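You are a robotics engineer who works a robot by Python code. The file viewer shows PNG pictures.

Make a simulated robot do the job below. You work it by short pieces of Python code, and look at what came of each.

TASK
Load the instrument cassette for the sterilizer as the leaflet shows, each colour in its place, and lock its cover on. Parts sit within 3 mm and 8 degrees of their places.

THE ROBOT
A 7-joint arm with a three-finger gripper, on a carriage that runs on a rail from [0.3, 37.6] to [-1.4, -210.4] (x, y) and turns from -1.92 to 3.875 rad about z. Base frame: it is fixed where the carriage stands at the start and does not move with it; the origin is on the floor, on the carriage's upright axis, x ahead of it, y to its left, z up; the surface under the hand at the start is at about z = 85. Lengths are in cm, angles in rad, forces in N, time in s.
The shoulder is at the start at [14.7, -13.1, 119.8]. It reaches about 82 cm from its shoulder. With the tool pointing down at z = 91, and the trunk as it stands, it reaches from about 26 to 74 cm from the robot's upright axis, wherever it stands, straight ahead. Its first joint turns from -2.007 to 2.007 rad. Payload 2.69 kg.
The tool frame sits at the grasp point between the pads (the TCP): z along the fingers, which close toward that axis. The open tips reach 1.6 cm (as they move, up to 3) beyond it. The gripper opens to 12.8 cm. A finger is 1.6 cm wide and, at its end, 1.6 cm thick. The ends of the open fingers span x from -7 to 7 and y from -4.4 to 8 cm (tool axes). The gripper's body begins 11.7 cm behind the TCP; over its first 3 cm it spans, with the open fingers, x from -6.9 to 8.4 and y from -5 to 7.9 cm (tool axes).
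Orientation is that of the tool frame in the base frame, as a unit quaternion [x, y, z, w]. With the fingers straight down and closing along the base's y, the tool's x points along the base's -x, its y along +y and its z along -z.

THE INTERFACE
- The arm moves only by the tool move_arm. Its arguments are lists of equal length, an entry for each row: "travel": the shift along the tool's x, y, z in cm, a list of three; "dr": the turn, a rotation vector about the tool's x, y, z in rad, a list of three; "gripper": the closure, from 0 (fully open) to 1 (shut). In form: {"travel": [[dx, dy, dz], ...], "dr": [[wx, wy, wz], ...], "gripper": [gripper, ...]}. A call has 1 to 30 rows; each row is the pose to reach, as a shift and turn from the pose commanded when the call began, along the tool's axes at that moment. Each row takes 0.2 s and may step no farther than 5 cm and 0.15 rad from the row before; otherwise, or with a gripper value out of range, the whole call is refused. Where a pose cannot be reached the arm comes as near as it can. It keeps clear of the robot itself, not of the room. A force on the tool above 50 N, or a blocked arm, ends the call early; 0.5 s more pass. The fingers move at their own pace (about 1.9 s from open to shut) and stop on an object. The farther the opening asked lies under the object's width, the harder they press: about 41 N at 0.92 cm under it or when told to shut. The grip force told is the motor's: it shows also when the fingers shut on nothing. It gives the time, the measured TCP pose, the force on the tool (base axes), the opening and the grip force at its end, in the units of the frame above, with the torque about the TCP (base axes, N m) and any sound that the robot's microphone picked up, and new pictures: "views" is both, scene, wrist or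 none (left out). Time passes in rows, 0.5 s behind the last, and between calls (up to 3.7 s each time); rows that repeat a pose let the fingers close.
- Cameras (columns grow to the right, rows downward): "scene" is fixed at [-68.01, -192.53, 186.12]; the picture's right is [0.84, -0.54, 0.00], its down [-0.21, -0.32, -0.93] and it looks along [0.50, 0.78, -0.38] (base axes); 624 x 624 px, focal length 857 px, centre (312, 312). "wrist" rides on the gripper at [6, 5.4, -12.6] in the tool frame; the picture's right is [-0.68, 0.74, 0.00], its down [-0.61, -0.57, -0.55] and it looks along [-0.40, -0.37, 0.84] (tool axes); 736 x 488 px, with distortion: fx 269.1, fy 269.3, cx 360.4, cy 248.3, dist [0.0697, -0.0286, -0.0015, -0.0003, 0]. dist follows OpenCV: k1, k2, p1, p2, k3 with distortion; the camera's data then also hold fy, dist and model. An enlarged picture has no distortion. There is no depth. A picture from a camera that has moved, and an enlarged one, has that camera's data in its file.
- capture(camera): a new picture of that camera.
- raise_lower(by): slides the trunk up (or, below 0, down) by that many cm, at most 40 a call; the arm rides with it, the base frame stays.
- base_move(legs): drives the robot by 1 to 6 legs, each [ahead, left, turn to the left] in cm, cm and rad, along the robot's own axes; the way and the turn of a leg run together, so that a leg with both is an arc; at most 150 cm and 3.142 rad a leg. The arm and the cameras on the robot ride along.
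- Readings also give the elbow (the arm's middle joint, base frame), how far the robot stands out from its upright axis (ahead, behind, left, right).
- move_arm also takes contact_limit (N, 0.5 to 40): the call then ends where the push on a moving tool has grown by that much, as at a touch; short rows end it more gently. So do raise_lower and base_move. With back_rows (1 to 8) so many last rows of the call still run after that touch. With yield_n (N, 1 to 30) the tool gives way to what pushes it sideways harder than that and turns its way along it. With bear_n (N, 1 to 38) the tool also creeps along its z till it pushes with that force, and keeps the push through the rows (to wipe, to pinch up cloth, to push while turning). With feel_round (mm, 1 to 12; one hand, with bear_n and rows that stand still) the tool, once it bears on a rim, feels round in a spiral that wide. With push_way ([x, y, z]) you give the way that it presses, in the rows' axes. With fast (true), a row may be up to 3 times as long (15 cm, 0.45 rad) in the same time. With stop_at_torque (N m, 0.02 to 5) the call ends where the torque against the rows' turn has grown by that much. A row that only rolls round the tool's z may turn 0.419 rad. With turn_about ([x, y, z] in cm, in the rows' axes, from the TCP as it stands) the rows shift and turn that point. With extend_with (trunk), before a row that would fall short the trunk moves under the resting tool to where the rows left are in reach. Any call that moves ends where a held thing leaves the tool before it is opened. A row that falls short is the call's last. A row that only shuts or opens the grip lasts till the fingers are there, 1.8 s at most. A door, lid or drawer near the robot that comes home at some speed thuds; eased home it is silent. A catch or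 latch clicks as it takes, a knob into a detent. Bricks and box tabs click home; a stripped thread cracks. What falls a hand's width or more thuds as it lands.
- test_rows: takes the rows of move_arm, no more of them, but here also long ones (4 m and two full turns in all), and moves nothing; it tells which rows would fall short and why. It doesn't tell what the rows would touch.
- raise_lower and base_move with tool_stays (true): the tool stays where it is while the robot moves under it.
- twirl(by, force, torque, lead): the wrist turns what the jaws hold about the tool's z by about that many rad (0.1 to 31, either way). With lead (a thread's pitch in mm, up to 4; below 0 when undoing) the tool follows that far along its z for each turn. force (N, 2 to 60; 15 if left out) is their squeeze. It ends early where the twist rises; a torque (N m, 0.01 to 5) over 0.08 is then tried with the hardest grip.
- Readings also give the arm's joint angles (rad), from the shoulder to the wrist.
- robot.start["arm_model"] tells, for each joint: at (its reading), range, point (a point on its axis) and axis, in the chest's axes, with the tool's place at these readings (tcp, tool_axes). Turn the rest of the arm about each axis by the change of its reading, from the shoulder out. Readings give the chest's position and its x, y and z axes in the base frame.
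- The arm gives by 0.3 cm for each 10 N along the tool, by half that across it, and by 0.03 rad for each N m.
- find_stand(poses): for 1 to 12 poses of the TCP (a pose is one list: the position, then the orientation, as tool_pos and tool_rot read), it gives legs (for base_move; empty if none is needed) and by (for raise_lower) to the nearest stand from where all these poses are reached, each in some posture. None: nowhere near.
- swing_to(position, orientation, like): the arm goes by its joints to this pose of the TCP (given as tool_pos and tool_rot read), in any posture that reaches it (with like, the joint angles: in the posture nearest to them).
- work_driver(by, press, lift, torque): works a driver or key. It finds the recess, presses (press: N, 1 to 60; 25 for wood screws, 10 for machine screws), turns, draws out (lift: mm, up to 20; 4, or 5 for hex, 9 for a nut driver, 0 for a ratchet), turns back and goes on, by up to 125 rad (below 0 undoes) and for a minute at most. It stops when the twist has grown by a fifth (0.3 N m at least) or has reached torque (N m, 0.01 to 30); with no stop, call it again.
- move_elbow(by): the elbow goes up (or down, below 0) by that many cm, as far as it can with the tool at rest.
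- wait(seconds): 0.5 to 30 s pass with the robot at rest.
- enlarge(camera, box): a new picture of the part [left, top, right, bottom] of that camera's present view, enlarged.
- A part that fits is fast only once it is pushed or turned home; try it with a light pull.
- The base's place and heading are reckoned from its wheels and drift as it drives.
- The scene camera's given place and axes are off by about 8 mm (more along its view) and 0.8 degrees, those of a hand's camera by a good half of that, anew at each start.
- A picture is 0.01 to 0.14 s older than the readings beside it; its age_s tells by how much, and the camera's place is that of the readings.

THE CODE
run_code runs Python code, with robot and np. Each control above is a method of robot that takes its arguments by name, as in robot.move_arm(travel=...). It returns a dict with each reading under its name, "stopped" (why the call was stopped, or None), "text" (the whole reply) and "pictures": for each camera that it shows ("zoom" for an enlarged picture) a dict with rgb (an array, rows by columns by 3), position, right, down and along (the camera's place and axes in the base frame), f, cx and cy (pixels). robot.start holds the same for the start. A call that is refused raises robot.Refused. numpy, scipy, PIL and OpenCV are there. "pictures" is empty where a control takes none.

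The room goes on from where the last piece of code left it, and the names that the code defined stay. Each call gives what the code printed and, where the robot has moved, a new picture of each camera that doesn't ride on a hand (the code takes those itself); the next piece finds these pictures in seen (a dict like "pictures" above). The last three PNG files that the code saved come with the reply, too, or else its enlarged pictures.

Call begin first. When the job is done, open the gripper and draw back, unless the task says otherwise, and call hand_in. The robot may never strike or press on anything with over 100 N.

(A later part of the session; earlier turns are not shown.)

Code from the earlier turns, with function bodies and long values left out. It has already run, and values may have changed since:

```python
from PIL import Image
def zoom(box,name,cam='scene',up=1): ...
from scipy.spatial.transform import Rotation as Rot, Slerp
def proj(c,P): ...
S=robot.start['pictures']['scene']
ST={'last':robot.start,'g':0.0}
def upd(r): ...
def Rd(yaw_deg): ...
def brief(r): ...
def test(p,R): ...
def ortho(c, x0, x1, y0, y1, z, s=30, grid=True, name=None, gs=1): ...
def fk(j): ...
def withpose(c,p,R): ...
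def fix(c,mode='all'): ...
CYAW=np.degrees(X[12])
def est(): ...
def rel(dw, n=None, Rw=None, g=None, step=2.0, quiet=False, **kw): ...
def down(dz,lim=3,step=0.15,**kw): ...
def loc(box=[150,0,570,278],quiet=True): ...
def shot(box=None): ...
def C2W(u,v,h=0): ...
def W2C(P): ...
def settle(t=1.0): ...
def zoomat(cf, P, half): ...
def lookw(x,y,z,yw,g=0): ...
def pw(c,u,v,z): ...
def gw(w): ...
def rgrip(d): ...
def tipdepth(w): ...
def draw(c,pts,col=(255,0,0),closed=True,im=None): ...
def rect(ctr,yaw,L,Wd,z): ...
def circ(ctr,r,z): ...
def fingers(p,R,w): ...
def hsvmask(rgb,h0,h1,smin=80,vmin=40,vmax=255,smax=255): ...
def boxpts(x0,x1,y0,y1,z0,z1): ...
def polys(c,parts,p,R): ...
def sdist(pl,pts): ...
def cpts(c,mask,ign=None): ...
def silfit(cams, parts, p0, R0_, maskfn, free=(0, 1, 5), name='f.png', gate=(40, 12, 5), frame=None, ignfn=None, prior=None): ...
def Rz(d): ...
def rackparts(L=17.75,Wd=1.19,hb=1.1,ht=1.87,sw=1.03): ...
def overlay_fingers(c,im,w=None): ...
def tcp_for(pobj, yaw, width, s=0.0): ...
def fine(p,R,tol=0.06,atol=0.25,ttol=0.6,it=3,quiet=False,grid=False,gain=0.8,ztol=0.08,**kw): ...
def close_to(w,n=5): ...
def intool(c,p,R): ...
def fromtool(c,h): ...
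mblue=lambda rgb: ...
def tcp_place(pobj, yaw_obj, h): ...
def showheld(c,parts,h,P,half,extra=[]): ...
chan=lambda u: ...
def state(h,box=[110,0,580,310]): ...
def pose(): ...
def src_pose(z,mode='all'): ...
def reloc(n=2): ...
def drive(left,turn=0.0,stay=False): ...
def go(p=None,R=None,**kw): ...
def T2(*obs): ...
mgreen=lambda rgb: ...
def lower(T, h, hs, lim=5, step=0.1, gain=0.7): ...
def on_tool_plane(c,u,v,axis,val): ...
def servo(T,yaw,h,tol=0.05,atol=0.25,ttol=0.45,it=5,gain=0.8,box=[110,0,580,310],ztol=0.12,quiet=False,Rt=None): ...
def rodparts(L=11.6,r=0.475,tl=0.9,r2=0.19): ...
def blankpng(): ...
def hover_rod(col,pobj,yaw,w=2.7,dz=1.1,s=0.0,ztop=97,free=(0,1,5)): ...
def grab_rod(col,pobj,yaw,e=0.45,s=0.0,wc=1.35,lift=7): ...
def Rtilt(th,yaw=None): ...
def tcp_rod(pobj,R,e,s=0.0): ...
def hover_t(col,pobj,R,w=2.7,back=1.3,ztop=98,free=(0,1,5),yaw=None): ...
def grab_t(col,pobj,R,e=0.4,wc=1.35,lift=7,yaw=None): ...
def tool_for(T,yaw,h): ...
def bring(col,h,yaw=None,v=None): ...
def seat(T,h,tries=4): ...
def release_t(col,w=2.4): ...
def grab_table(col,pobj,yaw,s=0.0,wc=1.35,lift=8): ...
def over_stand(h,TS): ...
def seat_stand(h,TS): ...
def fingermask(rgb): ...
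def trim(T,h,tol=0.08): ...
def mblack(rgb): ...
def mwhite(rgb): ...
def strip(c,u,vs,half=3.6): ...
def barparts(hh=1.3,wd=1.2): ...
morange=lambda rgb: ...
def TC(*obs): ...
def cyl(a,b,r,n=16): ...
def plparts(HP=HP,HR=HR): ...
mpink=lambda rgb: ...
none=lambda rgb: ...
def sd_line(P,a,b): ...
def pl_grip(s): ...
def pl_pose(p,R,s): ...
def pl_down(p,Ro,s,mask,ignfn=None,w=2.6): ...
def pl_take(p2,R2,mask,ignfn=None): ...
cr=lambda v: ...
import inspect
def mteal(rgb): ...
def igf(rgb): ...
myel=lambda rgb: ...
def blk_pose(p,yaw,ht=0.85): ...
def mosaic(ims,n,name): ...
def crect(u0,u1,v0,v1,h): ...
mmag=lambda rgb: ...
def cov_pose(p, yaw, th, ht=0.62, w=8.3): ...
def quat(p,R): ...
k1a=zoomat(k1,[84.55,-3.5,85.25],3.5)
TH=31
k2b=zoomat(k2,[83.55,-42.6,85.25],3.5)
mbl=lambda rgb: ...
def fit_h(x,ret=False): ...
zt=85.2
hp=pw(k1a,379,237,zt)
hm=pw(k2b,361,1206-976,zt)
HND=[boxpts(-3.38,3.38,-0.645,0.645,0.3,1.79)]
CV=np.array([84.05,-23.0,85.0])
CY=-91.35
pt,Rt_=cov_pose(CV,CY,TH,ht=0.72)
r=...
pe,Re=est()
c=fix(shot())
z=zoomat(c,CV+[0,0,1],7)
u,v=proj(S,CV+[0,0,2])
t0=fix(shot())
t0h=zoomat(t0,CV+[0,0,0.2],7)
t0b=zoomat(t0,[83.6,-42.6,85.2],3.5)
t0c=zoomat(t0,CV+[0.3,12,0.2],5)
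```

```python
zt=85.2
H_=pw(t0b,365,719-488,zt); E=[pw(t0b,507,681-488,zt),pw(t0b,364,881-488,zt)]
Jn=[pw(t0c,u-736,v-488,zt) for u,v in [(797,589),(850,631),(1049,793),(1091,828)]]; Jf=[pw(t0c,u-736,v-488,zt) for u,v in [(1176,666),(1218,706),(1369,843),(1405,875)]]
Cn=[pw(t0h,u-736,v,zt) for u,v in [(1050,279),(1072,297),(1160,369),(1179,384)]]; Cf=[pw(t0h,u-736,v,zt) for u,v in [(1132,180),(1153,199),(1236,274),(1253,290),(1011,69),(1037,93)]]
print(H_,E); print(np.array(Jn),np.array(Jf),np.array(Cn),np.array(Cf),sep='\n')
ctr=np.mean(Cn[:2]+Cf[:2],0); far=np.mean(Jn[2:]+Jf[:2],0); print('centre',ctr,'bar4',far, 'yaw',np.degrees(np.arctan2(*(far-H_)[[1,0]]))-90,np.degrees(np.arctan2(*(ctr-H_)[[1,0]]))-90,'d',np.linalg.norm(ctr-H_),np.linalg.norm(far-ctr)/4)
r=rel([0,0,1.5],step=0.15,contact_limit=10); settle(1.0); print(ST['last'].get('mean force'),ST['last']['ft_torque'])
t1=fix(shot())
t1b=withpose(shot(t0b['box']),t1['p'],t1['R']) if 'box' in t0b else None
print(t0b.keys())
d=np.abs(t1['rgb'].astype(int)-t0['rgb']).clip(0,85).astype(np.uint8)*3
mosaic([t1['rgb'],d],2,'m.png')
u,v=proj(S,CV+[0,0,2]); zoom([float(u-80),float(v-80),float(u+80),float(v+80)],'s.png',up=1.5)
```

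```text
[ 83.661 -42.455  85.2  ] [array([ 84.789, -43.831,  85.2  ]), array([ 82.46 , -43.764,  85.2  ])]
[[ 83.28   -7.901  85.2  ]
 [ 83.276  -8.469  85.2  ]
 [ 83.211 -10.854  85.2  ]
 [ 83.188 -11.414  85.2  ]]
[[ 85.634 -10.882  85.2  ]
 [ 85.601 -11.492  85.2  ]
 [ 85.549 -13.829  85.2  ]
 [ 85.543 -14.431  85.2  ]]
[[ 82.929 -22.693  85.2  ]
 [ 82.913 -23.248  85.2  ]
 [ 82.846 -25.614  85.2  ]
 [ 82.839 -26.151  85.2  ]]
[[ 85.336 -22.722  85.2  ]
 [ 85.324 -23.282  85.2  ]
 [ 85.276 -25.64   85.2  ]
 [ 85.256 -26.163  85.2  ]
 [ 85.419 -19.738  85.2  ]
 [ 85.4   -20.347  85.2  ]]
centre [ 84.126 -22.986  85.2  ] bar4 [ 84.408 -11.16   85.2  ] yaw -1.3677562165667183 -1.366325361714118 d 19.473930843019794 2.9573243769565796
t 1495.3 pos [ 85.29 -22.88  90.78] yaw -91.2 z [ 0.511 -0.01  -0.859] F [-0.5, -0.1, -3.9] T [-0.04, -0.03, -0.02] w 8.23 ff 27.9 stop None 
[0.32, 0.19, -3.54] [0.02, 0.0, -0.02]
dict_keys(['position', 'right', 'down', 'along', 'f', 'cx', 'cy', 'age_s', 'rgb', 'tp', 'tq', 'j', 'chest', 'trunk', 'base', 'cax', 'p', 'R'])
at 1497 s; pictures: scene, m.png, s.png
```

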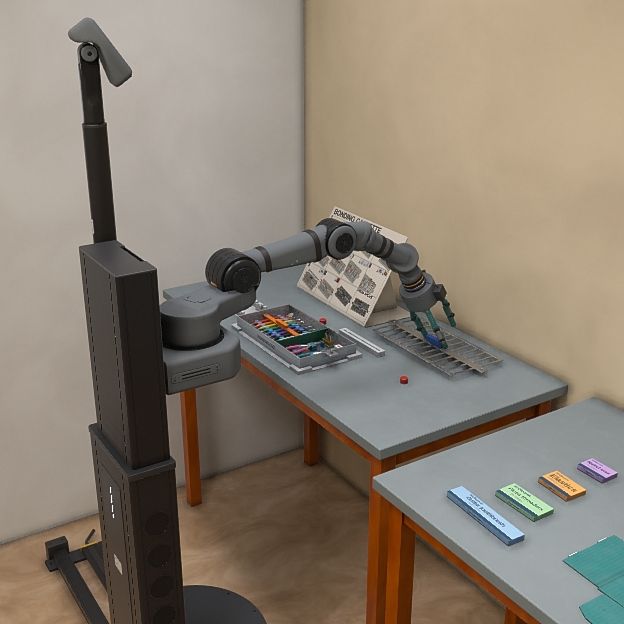

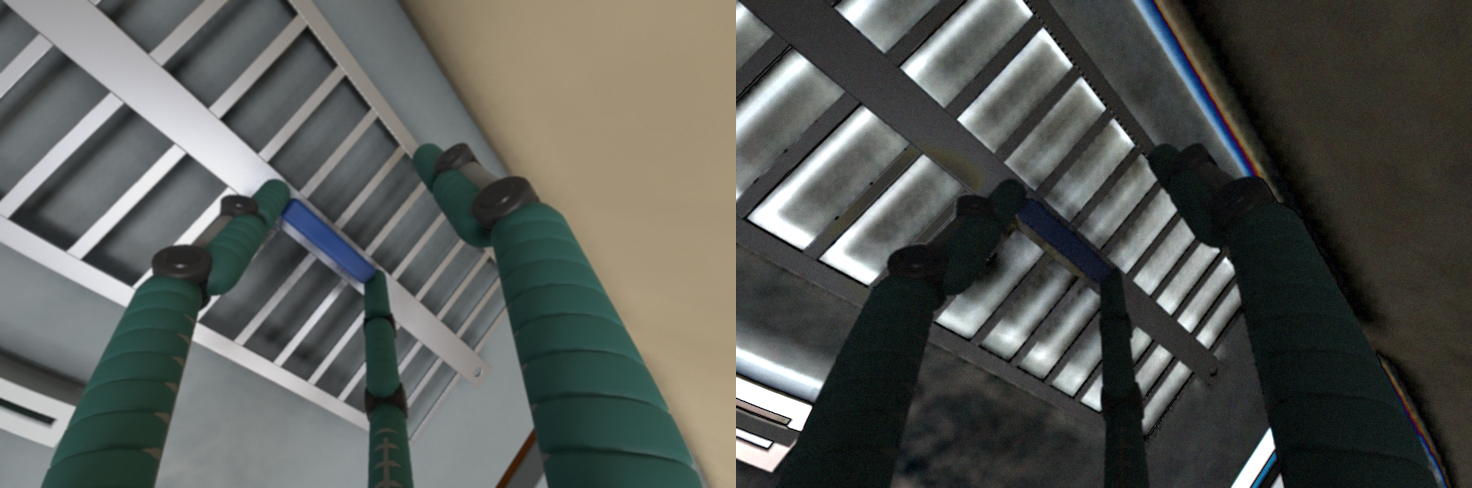

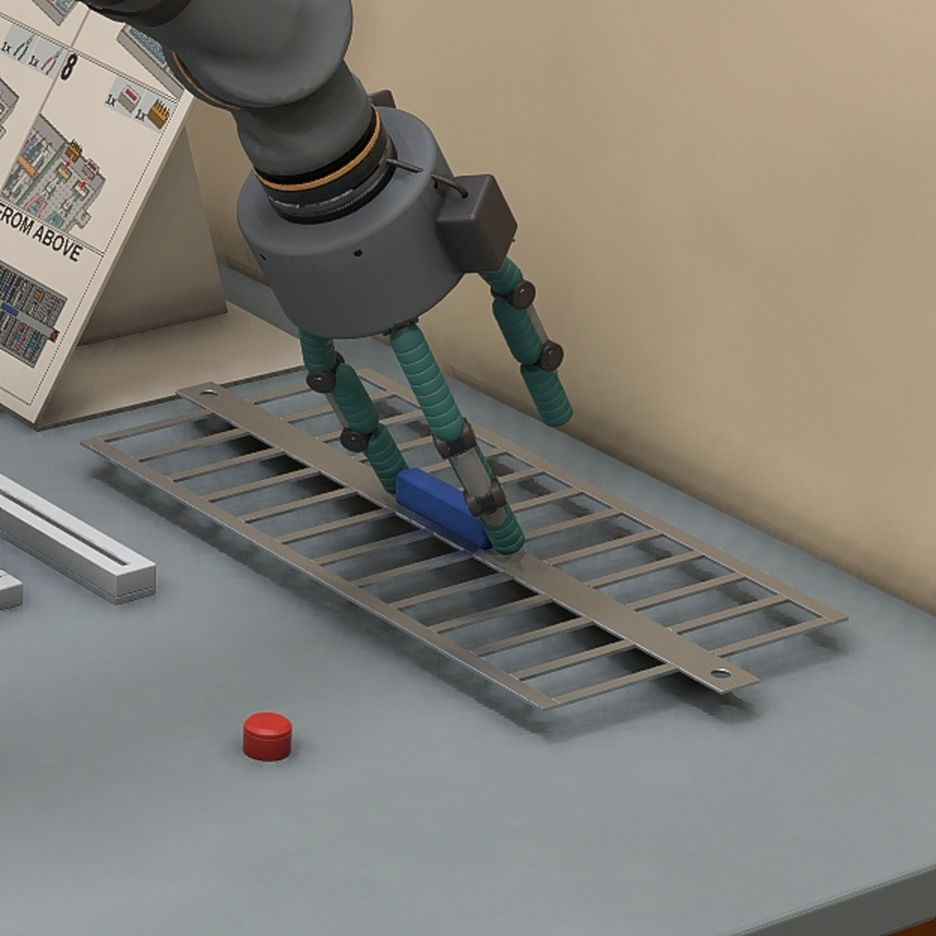

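```python
HOLD=intool(t0,np.array([84.126,-22.986,85.0]),Rz(-1.367)); print(HOLD[0])
def cov_go(P,yaw,step=0.9):
    p,R=tool_for(np.array(P,float),yaw,HOLD); t=test(p,R)
    if 'every row' not in t: print(t); return None
    r=go(p,R,step=step,astep=0.03); print(r['joint angles']); return r
for P,yw in [([83,-23.5,93],-1.37),([66,-23,93.5],-1.0),([58,-10,93.5],CYAW),(C2W(0,0,7.6),CYAW)]:
    r=cov_go(P,yw)
    if r is None or r['stopped']: break
settle(1.2); t1=fix(shot()); c=loc([110,0,580,310],quiet=False); po,Ro=fromtool(c,HOLD); print(W2C(po),Ro.as_euler('xyz',degrees=True)-[0,0,CYAW])
mosaic([t1['rgb'],c['rgb']],2,'m.png')
u,v=proj(S,C2W(0,0,5)); zoom([float(u-80),float(v-80),float(u+80),float(v+80)],'s.png',up=1.5)
```

```text
[ 0.032 -3.091  3.161]
t 1501.5 pos [ 84.06 -23.46  97.18] yaw -91.0 z [ 0.513 -0.005 -0.859] F [0.6, -0.3, -3.1] T [0.01, -0.05, 0.01] w 8.23 ff 24.7 stop None 
[-0.429, 0.449, 1.124, 0.934, -0.145, 0.635, 1.388]
t 1506.5 pos [ 67.22 -23.14  97.86] yaw -90.9 z [ 0.515 -0.012 -0.857] F [0.4, -0.8, -3.5] T [0.01, -0.02, -0.01] w 8.23 ff 24.3 stop None 
[-0.96, 1.143, 0.745, 1.768, 0.714, 0.148, 0.635]
t 1511.0 pos [59.23 -9.76 97.83] yaw -90.2 z [ 0.509 -0.005 -0.861] F [0.5, 0.2, -3.8] T [-0.02, -0.02, -0.02] w 8.23 ff 34.3 stop None 
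[-1.183, 1.049, 0.623, 2.046, 0.899, -0.101, 0.836]
t 1515.3 pos [54.05  3.24 97.44] yaw -90.4 z [ 0.507 -0.005 -0.862] F [-0.1, -0.5, -2.6] T [0.05, -0.03, 0.0] w 8.23 ff 28.8 stop None 
[-1.145, 0.572, 0.616, 2.096, 1.532, -0.323, 0.712]
loc n 24 corr [-0.027  0.035 -0.052] [0.125 0.003 0.035]
[ 0.135 -0.06   7.71 ] [ 0.235  0.265 -0.219]
at 1517 s; pictures: scene, m.png, s.png
```

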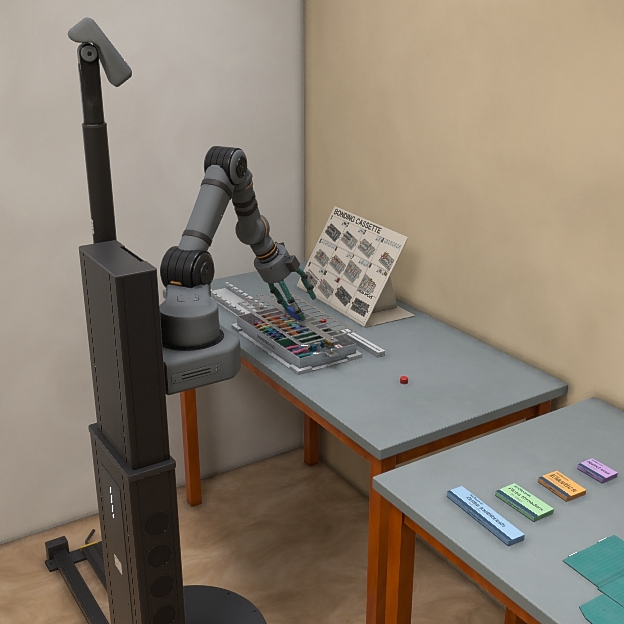

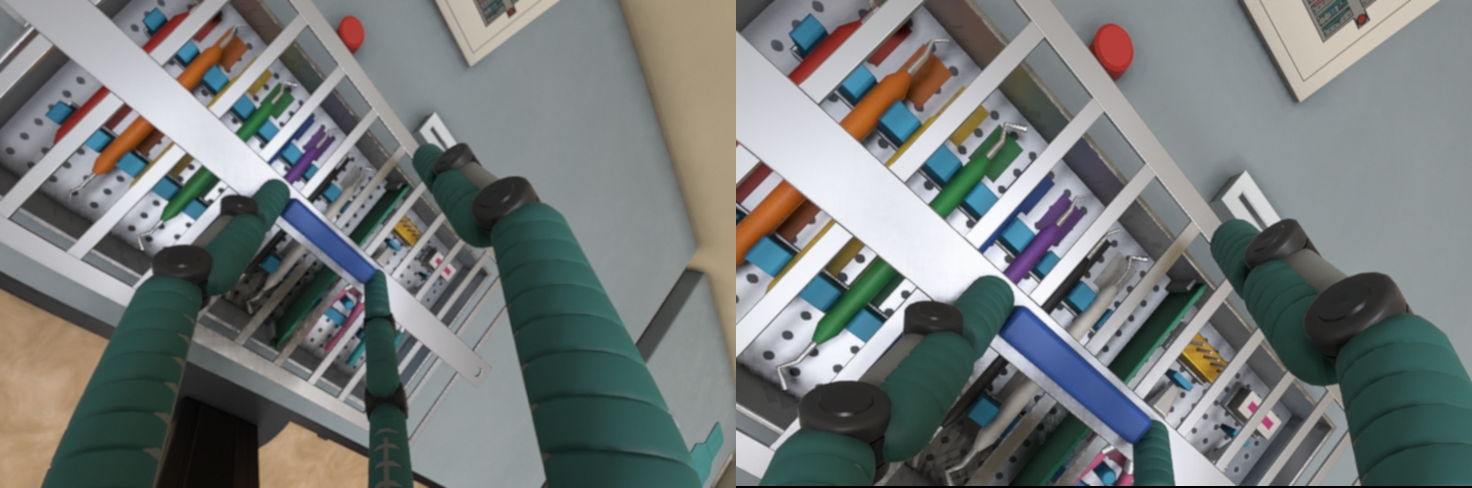

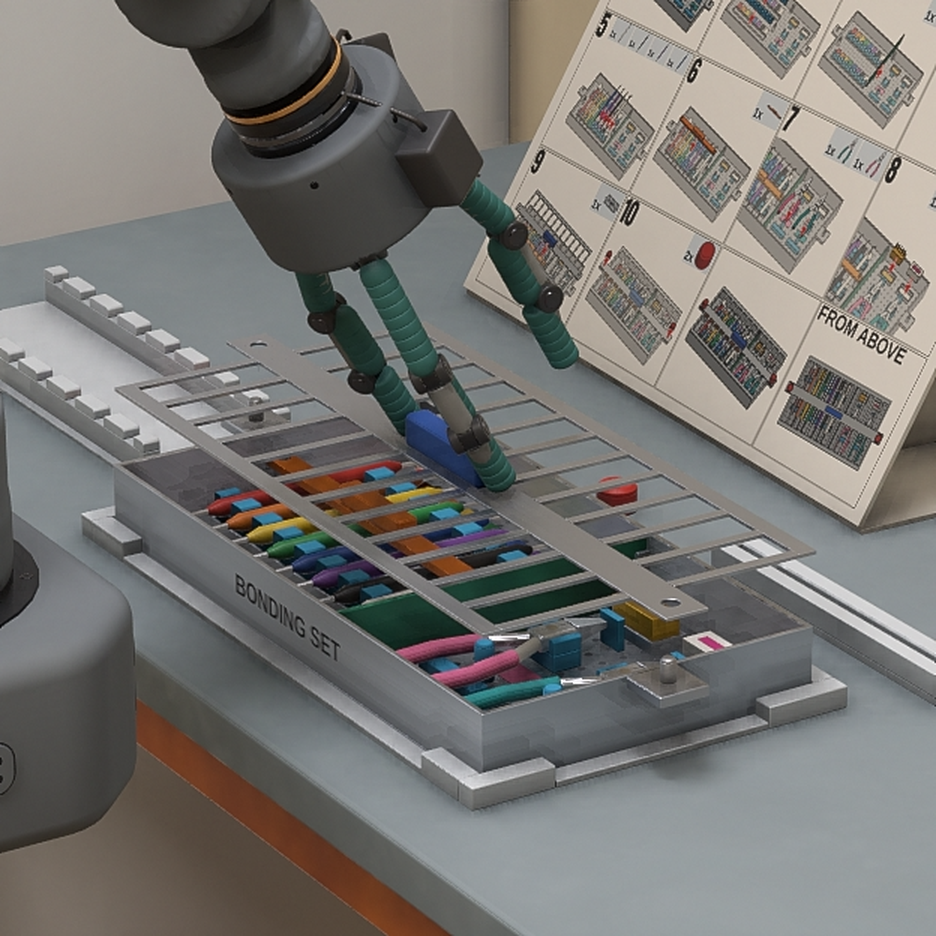

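```python
def cov_check(c):
    p,R=fromtool(c,HOLD); W=lambda q:p+R.apply(q)
    zb=zoomat(c,W([0,-19.47,0.2]),3.5); ib=zb['rgb'].copy()
    ib=draw(zb,np.array([W([0.5*np.cos(t),-19.474+0.5*np.sin(t),0.2]) for t in np.linspace(0,6.29,24)]),(255,0,0),im=ib)
    for hh in (3.8,4.85): ib=draw(zb,circ(C2W(0,-19.6,hh),0.4 if hh<4 else 0.25,C2W(0,-19.6,hh)[2]),(255,255,0),im=ib)
    zc=zoomat(c,W([0,12,0.2]),5); ic=zc['rgb'].copy()
    for s_ in (-1.2,1.2): ic=draw(zc,np.array([W([s_,8,0.2]),W([s_,16,0.2])]),(255,0,0),im=ic)
    for k in (3,4,5):
        for e in (-0.29,0.29): ic=draw(zc,np.array([W([-5,k*2.957+e,0.2]),W([5,k*2.957+e,0.2])]),(255,0,0),im=ic)
    return [ib,ic]
def sc_pins():
    ims=[]
    for v_ in (19.6,-19.6):
        u,v=proj(S,C2W(0,v_,4.8)); zoom([float(u-16),float(v-18),float(u+16),float(v+14)],'t.png',up=1); ims.append(np.array(Image.open('t.png'))[...,:3])
    return ims
for b in ([110,0,580,310],[0,0,470,310],[0,20,380,270],[130,130,520,390]):
    try: c=loc(b,quiet=False); po,Ro=fromtool(c,HOLD); print(W2C(po),Ro.as_euler('xyz',degrees=True)-[0,0,CYAW])
    except Exception as e: print(b,e)
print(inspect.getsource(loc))
mosaic(cov_check(c),2,'m.png')
```

```text
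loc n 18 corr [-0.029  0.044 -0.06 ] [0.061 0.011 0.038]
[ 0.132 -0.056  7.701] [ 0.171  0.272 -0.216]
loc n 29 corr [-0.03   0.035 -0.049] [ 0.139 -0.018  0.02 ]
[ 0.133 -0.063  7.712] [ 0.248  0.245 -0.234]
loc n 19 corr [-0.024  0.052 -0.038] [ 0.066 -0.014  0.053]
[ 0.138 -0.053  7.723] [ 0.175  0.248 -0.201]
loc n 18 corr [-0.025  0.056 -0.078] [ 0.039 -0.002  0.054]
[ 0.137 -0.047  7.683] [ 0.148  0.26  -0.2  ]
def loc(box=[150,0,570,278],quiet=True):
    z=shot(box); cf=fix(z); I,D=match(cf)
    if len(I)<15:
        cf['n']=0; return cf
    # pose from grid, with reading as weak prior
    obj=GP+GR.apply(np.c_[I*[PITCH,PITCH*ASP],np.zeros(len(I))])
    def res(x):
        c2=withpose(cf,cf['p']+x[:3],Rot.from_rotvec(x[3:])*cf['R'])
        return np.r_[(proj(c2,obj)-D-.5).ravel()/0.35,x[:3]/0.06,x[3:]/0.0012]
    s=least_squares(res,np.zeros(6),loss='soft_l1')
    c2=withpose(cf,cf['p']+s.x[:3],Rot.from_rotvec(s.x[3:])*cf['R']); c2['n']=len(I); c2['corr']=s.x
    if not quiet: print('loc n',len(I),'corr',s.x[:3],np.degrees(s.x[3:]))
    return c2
at 1520 s; pictures: m.png
```

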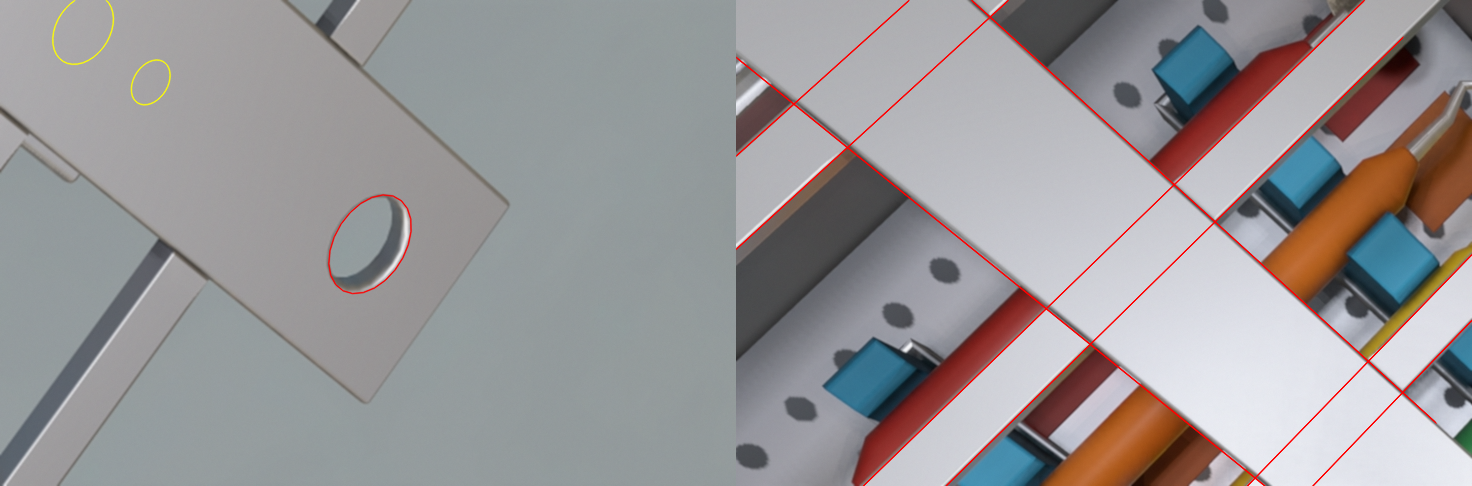

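```python
CB=[0,0,470,310]
def holes(c):
    p,R=fromtool(c,HOLD); e=np.array([W2C(p+R.apply([0,s*19.6,0]))-[0,s*19.6,0] for s in (1,-1)]); return e
def cov_servo(h,it=6,tol=0.09):
    for k in range(it+1):
        settle(1.0); c=loc(CB); e=holes(c); p,Ro=fromtool(c,HOLD); a=np.degrees((Rz(CYAW)*Ro.inv()).as_rotvec())
        print(k,'holes',e.round(2).tolist(),'ang',a.round(2),c['n'])
        if (np.linalg.norm(e[:,:2],axis=1).max()<tol and abs(e[:,2].mean()-h)<0.15 and np.abs(a[:2]).max()<0.35) or k==it: break
        d=C2W(0,0,h)-p; need=np.abs(a)>[0.25,0.35,0.12]
        r=rel(d*0.8,Rw=Rot.from_rotvec(np.radians(a*need*0.8)),quiet=True,contact_limit=4,turn_about=[float(v) for v in HOLD[0]])
        if r['stopped']: brief(r); break
    return c
po,Ro=fromtool(c,HOLD)
r=rel(C2W(0,0,5.6)-po,Rw=Rz(CYAW)*Ro.inv(),step=0.25,contact_limit=4,turn_about=[float(v) for v in HOLD[0]])
c=cov_servo(5.3)
mosaic(cov_check(c)+sc_pins(),2,'m.png')
```

```text
t 1524.8 pos [53.76  3.27 95.21] yaw -90.1 z [ 0.512  0.001 -0.859] F [-0.2, -0.8, -3.2] T [-0.03, -0.07, -0.01] w 8.23 ff 24.5 stop None 
0 holes [[-0.22, -0.08, 5.77], [-0.11, -0.08, 5.69]] ang [-0.11  0.05 -0.16] 27
1 holes [[-0.09, 0.06, 5.33], [-0.0, 0.06, 5.31]] ang [-0.03  0.   -0.12] 24
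2 holes [[0.17, -0.05, 5.35], [0.01, -0.04, 5.3]] ang [-0.07  0.07  0.24] 22
3 holes [[0.01, 0.0, 5.26], [-0.03, 0.0, 5.28]] ang [0.04 0.2  0.06] 22
at 1534 s; pictures: scene, t.png, m.png
```

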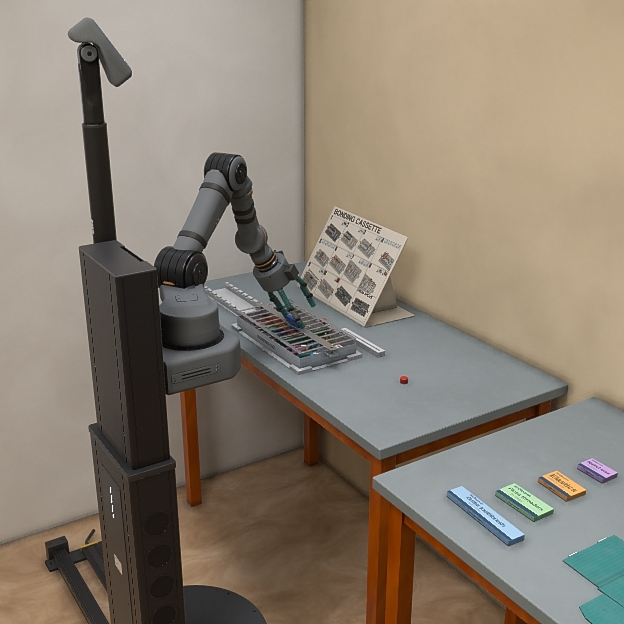

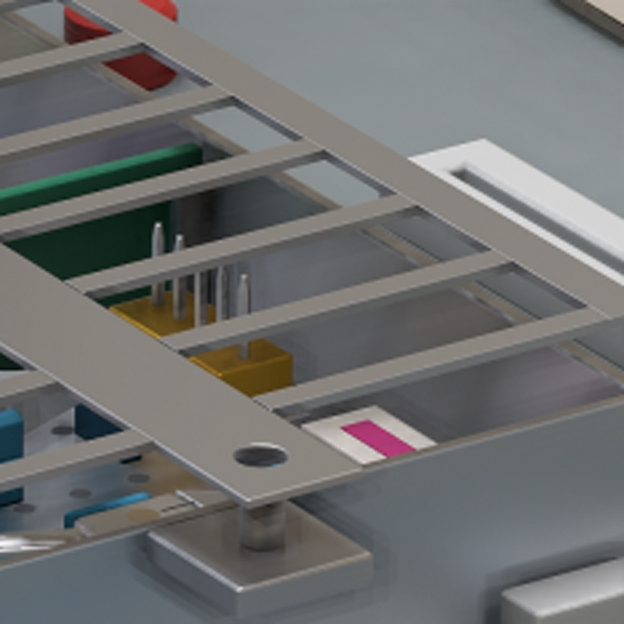

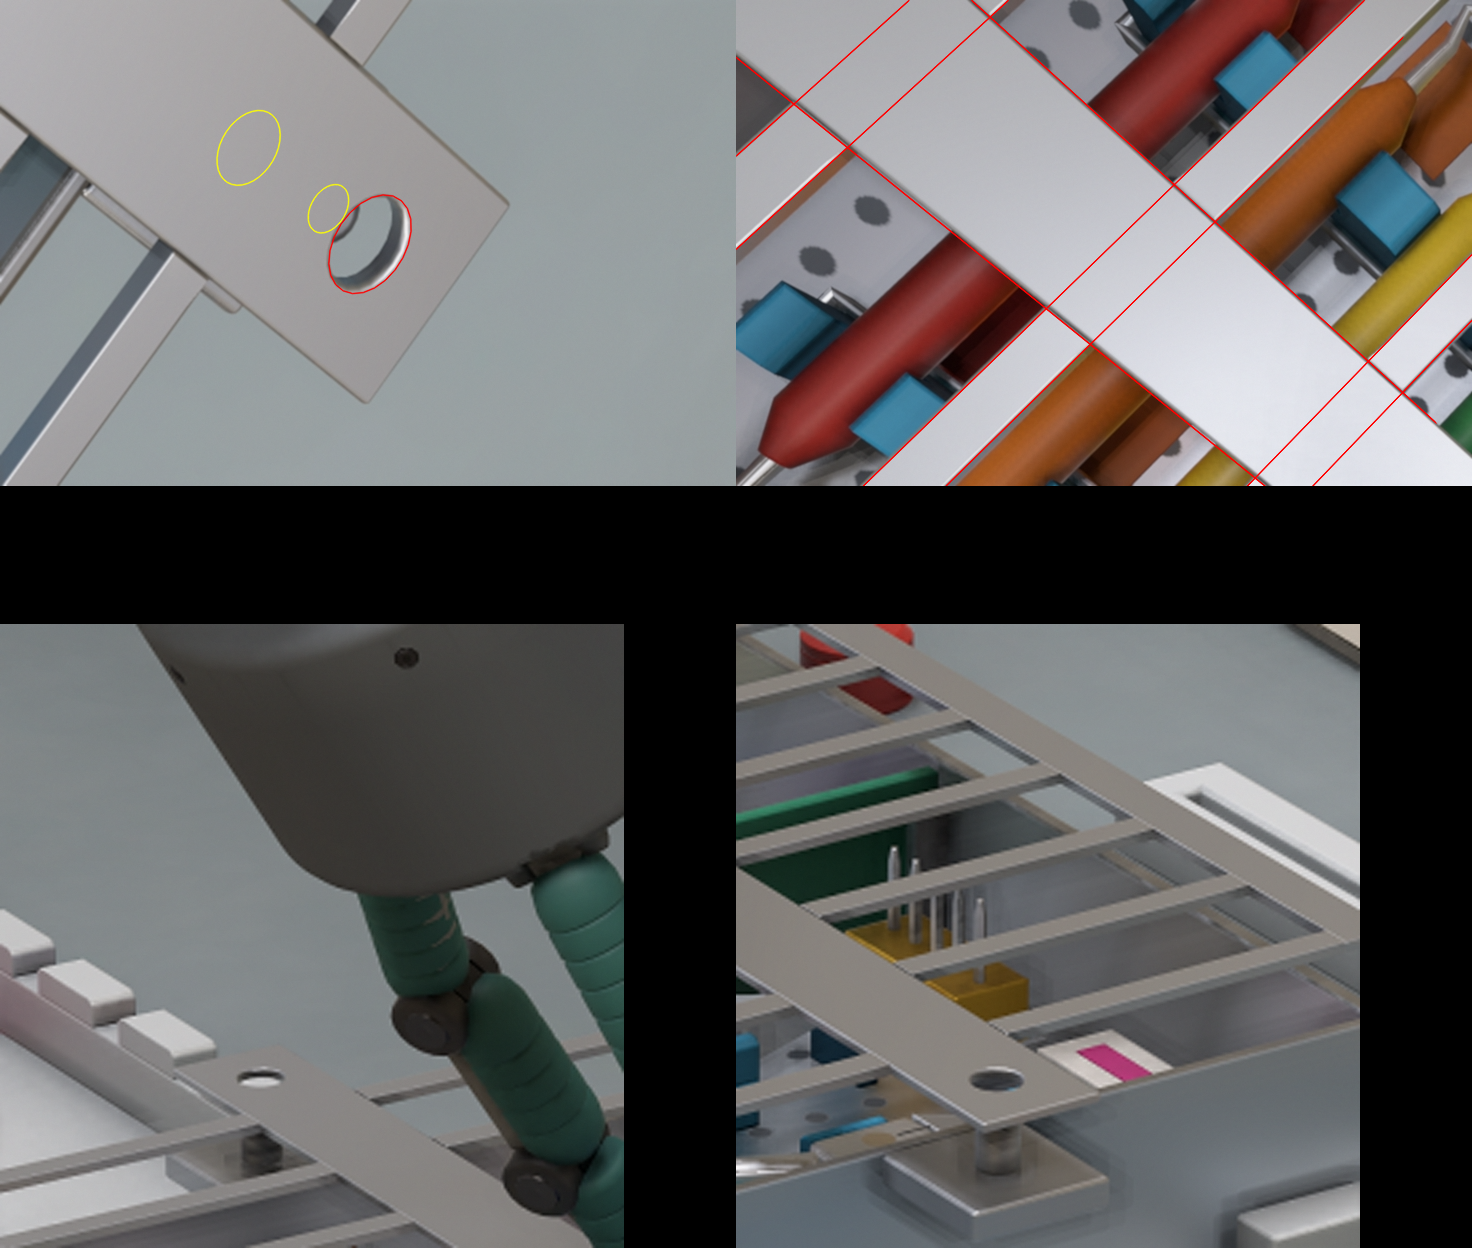

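```python
r=down(0.75,lim=3,step=0.05); settle(0.8); c=loc(CB); print(holes(c).round(2),c['n'],ST['last'].get('mean force'),ST['last']['ft_torque'])
mosaic(cov_check(c)[:1]+sc_pins(),3,'m.png')
```

```text
t 1539.0 pos [53.79  3.04 94.06] yaw -90.3 z [ 0.514 -0.002 -0.858] F [0.3, 0.1, -3.3] T [0.01, -0.05, -0.01] w 8.23 ff 24.8 stop None 
[[-0.08 -0.04  4.48]
 [-0.04 -0.04  4.51]] 29 [-0.03, 0.49, -3.76] [0.0, 0.0, -0.02]
at 1541 s; pictures: scene, t.png
```

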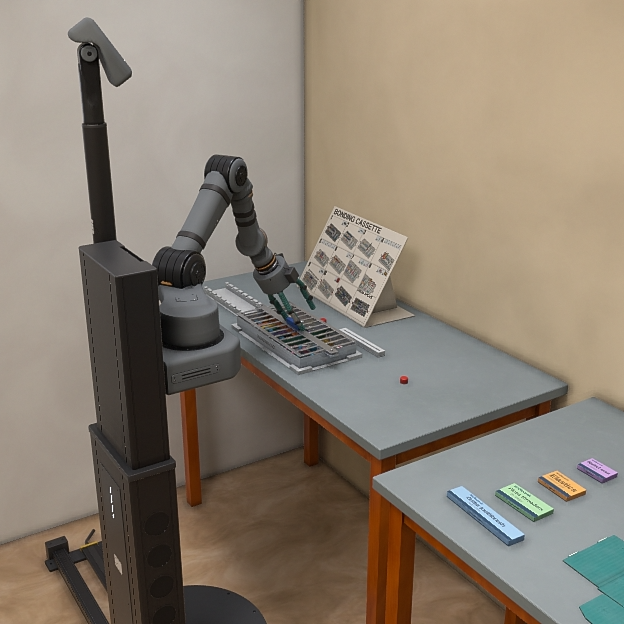

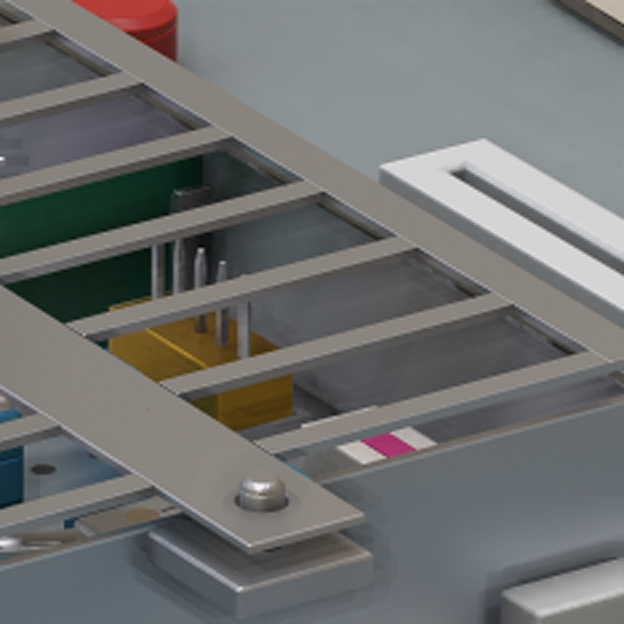

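```python
r=rel([0.04,0.03,-1.0],n=20,contact_limit=5); settle(0.8); c=loc(CB); print(holes(c).round(2),c['n'],ST['last'].get('mean force'),ST['last']['ft_torque'])
ims=sc_pins(); mosaic(ims,2,'m.png')
Image.fromarray(cov_check(c)[0]).save('a.png')
```

```text
t 1547.4 pos [53.84  3.29 93.34] yaw -90.3 z [ 0.513 -0.004 -0.859] F [-1.6, -0.1, -1.0] T [0.1, -0.16, 0.02] w 8.23 ff 33.7 stop stopped in row 20: the force on the tool changed by as much as was asked; the commanded pose now lies on the row's line, as far along as the tool got 
[[-0.08  0.05  3.78]
 [-0.06  0.05  3.87]] 34 [-0.2, -0.04, 0.12] [-0.05, 0.16, 0.06]
at 1550 s; pictures: scene, t.png, m.png, a.png
```

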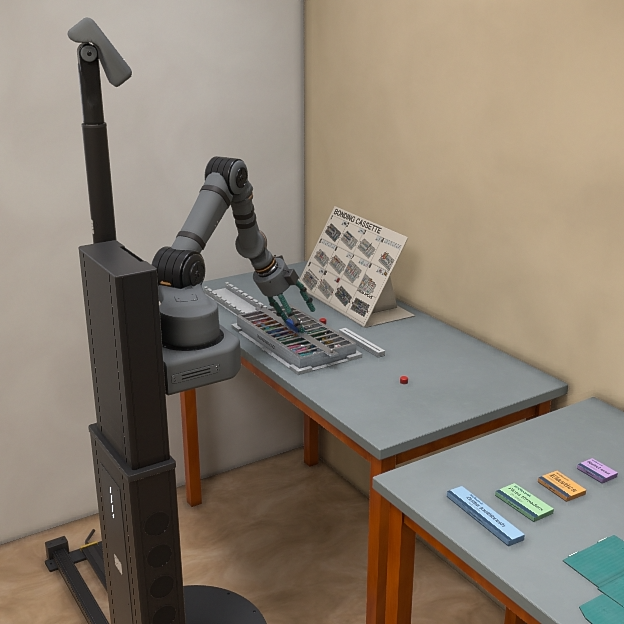

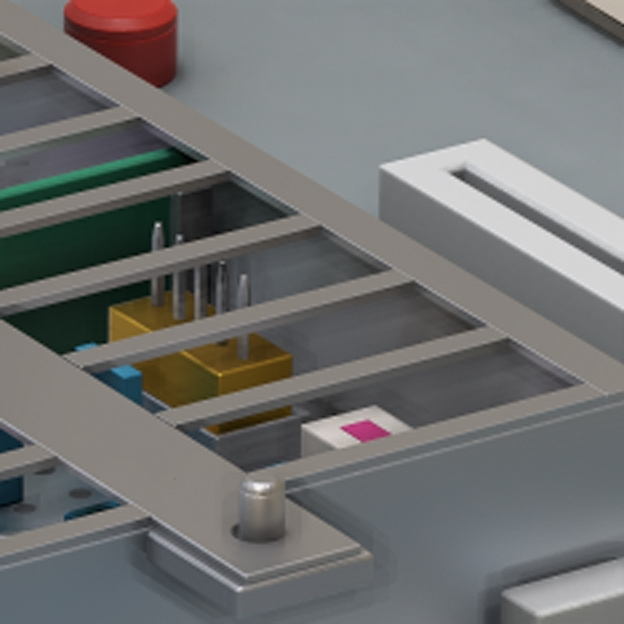

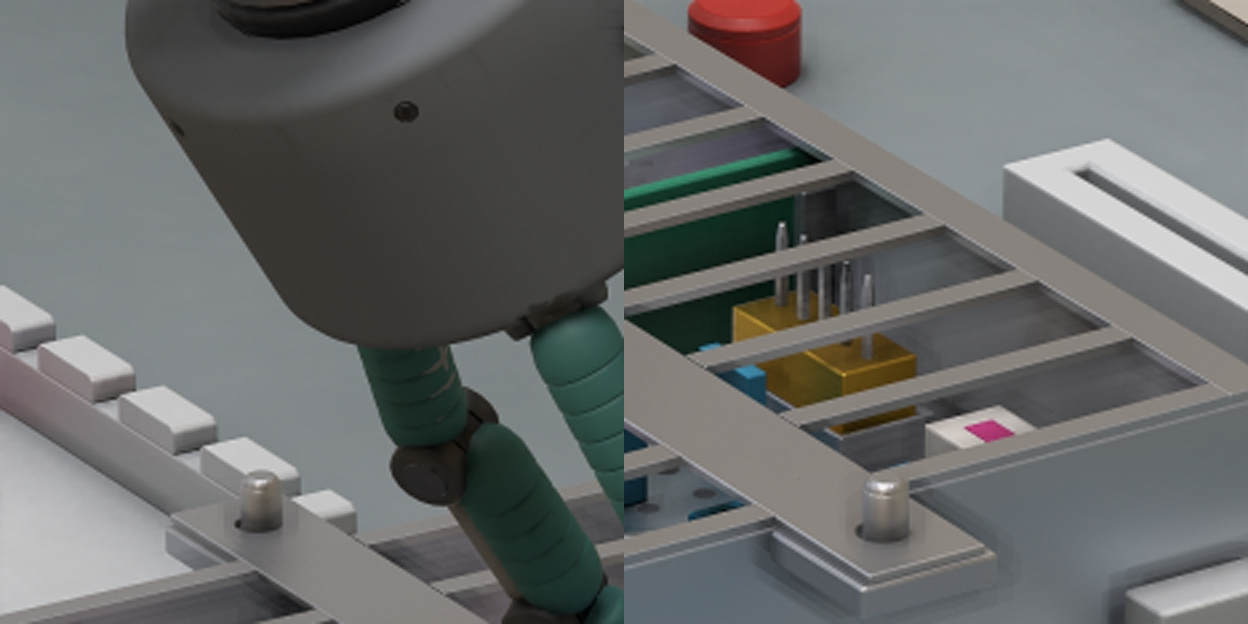

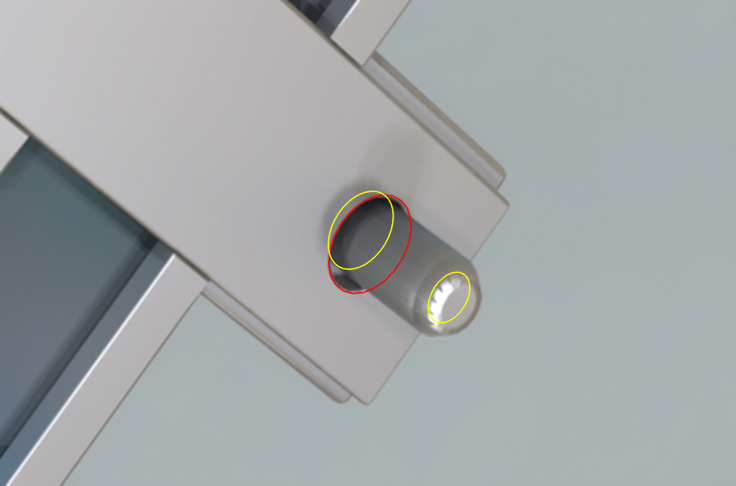

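```python
close_to(9.3,2); settle(0.5); print(ST['last'].get('mean force'))
r=rel([-0.3,0,2.0],step=0.2,contact_limit=3)
if not r['stopped']:
    r=rel([0,0,6],step=1.0,contact_limit=5)
    go([58,-8,102],Rd(-90),step=1.5,astep=0.05); print(ST['last']['joint angles'])
mosaic(sc_pins(),2,'m.png')
```

```text
t 1552.9 pos [53.85  3.29 93.33] yaw -90.3 z [ 0.515 -0.004 -0.857] F [0.5, 0.1, 0.3] T [-0.02, 0.04, 0.0] w 9.38 ff 0.1 stop None 
[-0.06, -0.26, 0.15]
t 1556.0 pos [53.51  3.36 95.38] yaw -90.3 z [ 0.515 -0.004 -0.857] F [-0.3, -0.2, 0.0] T [-0.04, 0.03, -0.02] w 9.38 ff 0.0 stop None 
t 1558.9 pos [ 53.65   3.3  101.3 ] yaw -90.3 z [ 0.515 -0.004 -0.857] F [-0.5, -0.9, 0.4] T [0.03, -0.02, 0.01] w 9.38 ff 0.0 stop None 
t 1560.4 pos [ 55.47  -1.46 101.57] yaw -90.1 z [ 0.312  0.004 -0.95 ] F [0.2, 0.5, 0.1] T [0.01, 0.0, 0.01] w 9.38 ff 0.5 stop None 
WARNING short by 7.041247545132447 ow a turn about the tool's z of: [3.491, -2.793]
trunk travel left (down, up): [-81.5, 17.5]
robot x, y, heading: [-0.04, -28.36, -0.011]
stands out: [62.2, 21.8, 86.9, 203.1]
chest position: [-0.19, -28.27, 119.85]
chest axes: [[1.0, -0.0086, -0.0001], [0.0086, 1.0, 0.0002], [0.0001, -0.0002, 1.0]]
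[-0.557, -0.047, 0.456, 2.002, 2.866, -0.518, -0.492]
at 1560 s; pictures: scene, t.png, m.png
```

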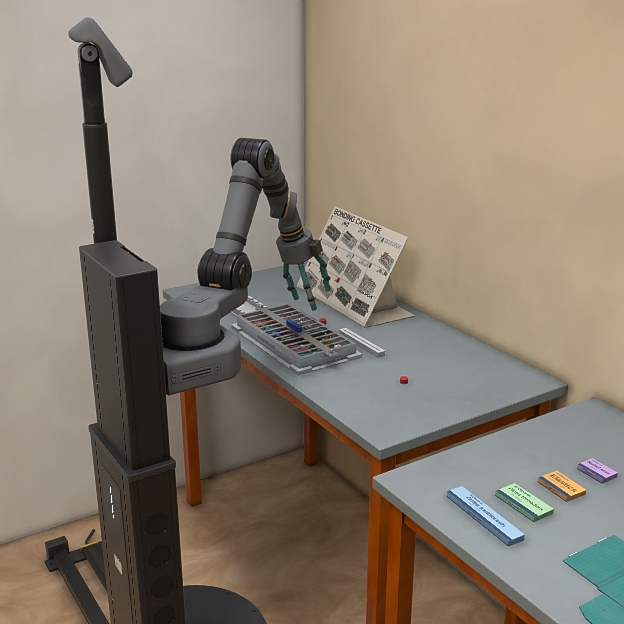

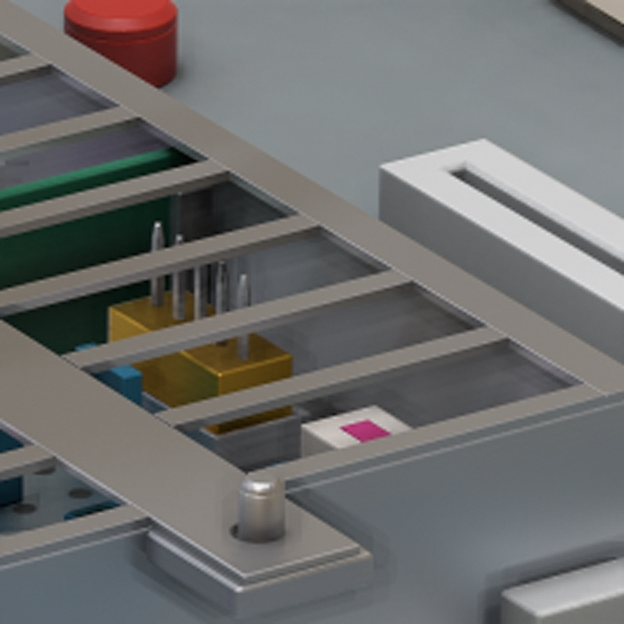

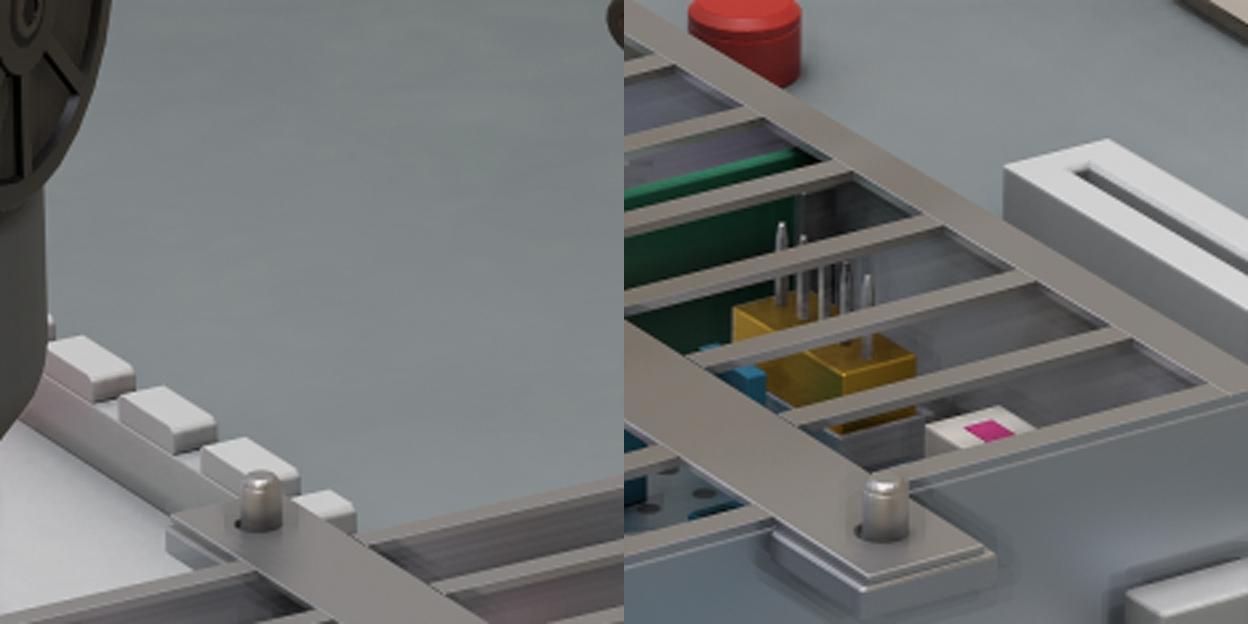

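```python
Rl=Rd(-90)*Rot.from_rotvec([-np.radians(31),0,0])
for P in ([54,3,103],[59,-10,103],[67,-23,103],[76,-23,103]):
    t=test(P,Rl)
    if 'every row' not in t: print(t); break
    r=go(P,Rl,step=1.2,astep=0.04,quiet=True); print(r['joint angles'],pose()[0])
```

```text
[-0.843, 0.126, 0.421, 2.145, 2.077, -0.429, 0.319] [ 53.984   3.156 102.99 ]
[-0.593, 0.229, 0.342, 2.283, 1.649, -0.206, 0.333] [ 58.905 -10.111 103.1  ]
[-0.01, -0.175, 0.445, 2.094, 2.232, -0.131, -0.45] [ 66.886 -22.852 102.97 ]
[0.276, -0.525, 0.723, 1.546, 2.864, -0.415, -0.901] [ 76.046 -22.955 103.16 ]
at 1571 s; pictures: scene
```

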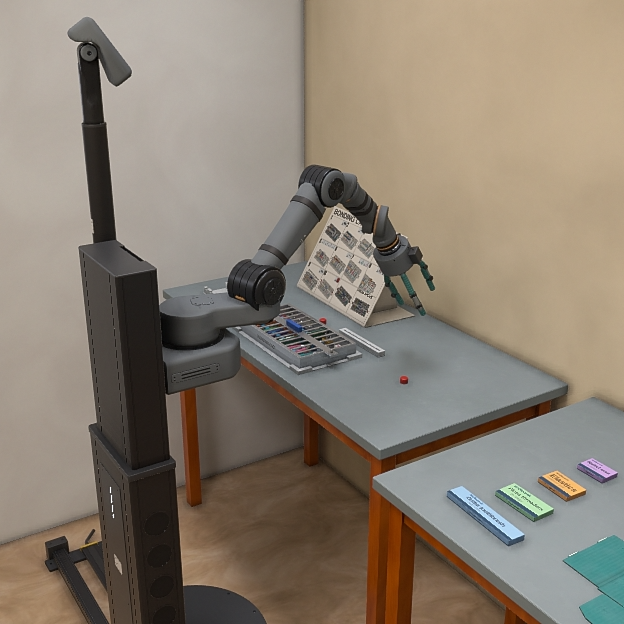

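```python
P=[66,-34,110]; t=test(P,Rl); print(t[:200])
if 'every row' in t:
    r=go(P,Rl,step=1.5,astep=0.04,quiet=True); print(r['joint angles'],pose()[0])
    r=upd(robot.swing_to(position=[58,-34,108],orientation=[float(v) for v in Rd(-20).as_quat()],like=[0.6,-0.8,0.5,1.8,-0.2,0.95,0.3])); brief(r); print(r['joint angles'])
```

```text
would fall short: row 1, 2, 3, 4, 5, 6 (row 1: joint 5 at its end (1 is at the shoulder); short by 2.8 cm and 0.017 rad; another posture of the arm reaches the last pose; with extend_with the robot lo
at 1571 s; pictures: scene
```

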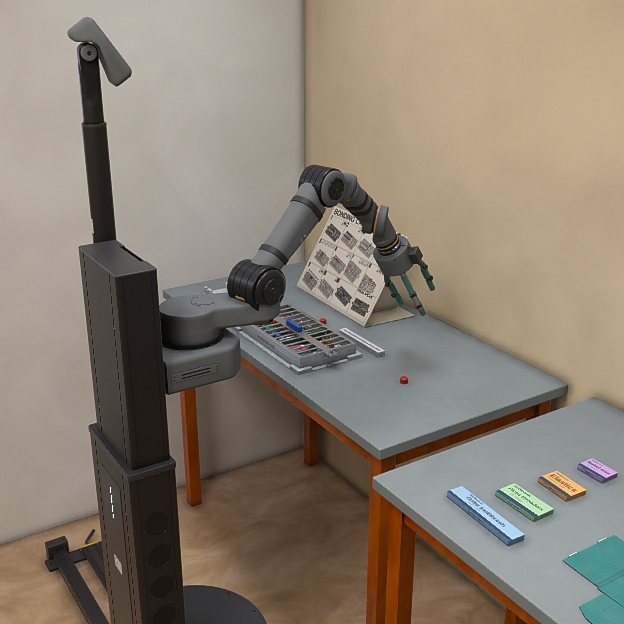

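```python
r=upd(robot.swing_to(position=[60,-33,106],orientation=[float(v) for v in Rd(-20).as_quat()],like=[0.6,-0.8,0.5,1.8,-0.2,0.95,0.3])); brief(r); print(r['joint angles'])
```

```text
t 1575.3 pos [ 59.93 -33.15 106.  ] yaw -20.1 z [-0.003  0.007 -1.   ] F [-0.1, 1.5, -0.1] T [-0.02, 0.02, 0.0] w 9.38 ff 0.0 stop None 
[0.461, -0.525, 0.56, 1.52, -0.34, 1.251, 0.058]
at 1575 s; pictures: scene
```

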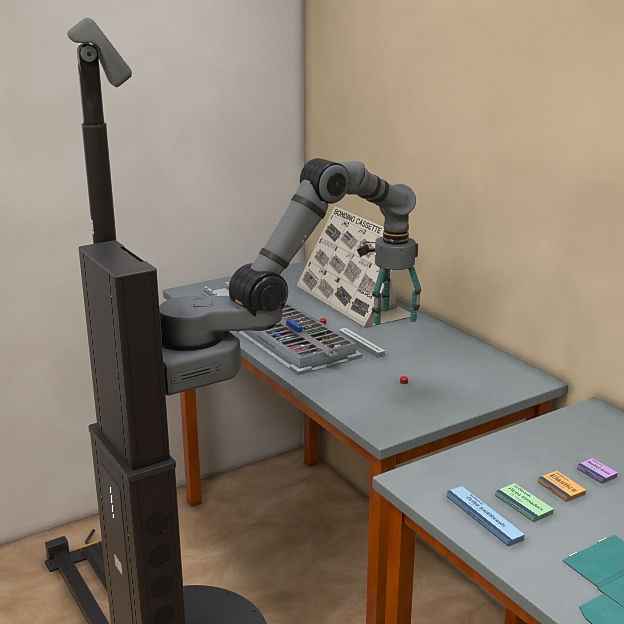

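```python
CP=np.array([63.3,-34.8,85.0])
ra=lookw(56,-35,95,42.6); raz=zoomat(ra,CP+[0,0,0.8],3)
rb=lookw(62,-26,95,-47.4); rbz=zoomat(rb,CP+[0,0,0.8],3)
u,v=proj(S,CP+[0,0,0.8]); zoom([float(u-16),float(v-14),float(u+14),float(v+16)],'s.png',up=1)
mosaic([raz['rgb'],rbz['rgb']],2,'m.png')
```

```text
WARNING short by 38.415941508092395 nts allow a turn about the tool's z of: [3.316, -2.618]
trunk travel left (down, up): [-81.5, 17.5]
robot x, y, heading: [-0.04, -28.35, -0.011]
stands out: [76.7, 21.8, 86.9, 203.1]
chest position: [-0.16, -28.28, 119.85]
chest axes: [[1.0, -0.0085, 0.0], [0.0085, 1.0, 0.0002], [0.0, -0.0002, 1.0]]
WARNING short by 77.29955477174148 ad)
joints allow a turn about the tool's z of: [3.316, -2.618]
trunk travel left (down, up): [-81.5, 17.5]
robot x, y, heading: [-0.04, -28.35, -0.011]
stands out: [76.9, 21.8, 86.9, 203.1]
chest position: [-0.16, -28.27, 119.85]
chest axes: [[1.0, -0.0085, 0.0], [0.0085, 1.0, 0.0], [0.0, 0.0, 1.0]]
at 1581 s; pictures: scene, s.png, m.png
```

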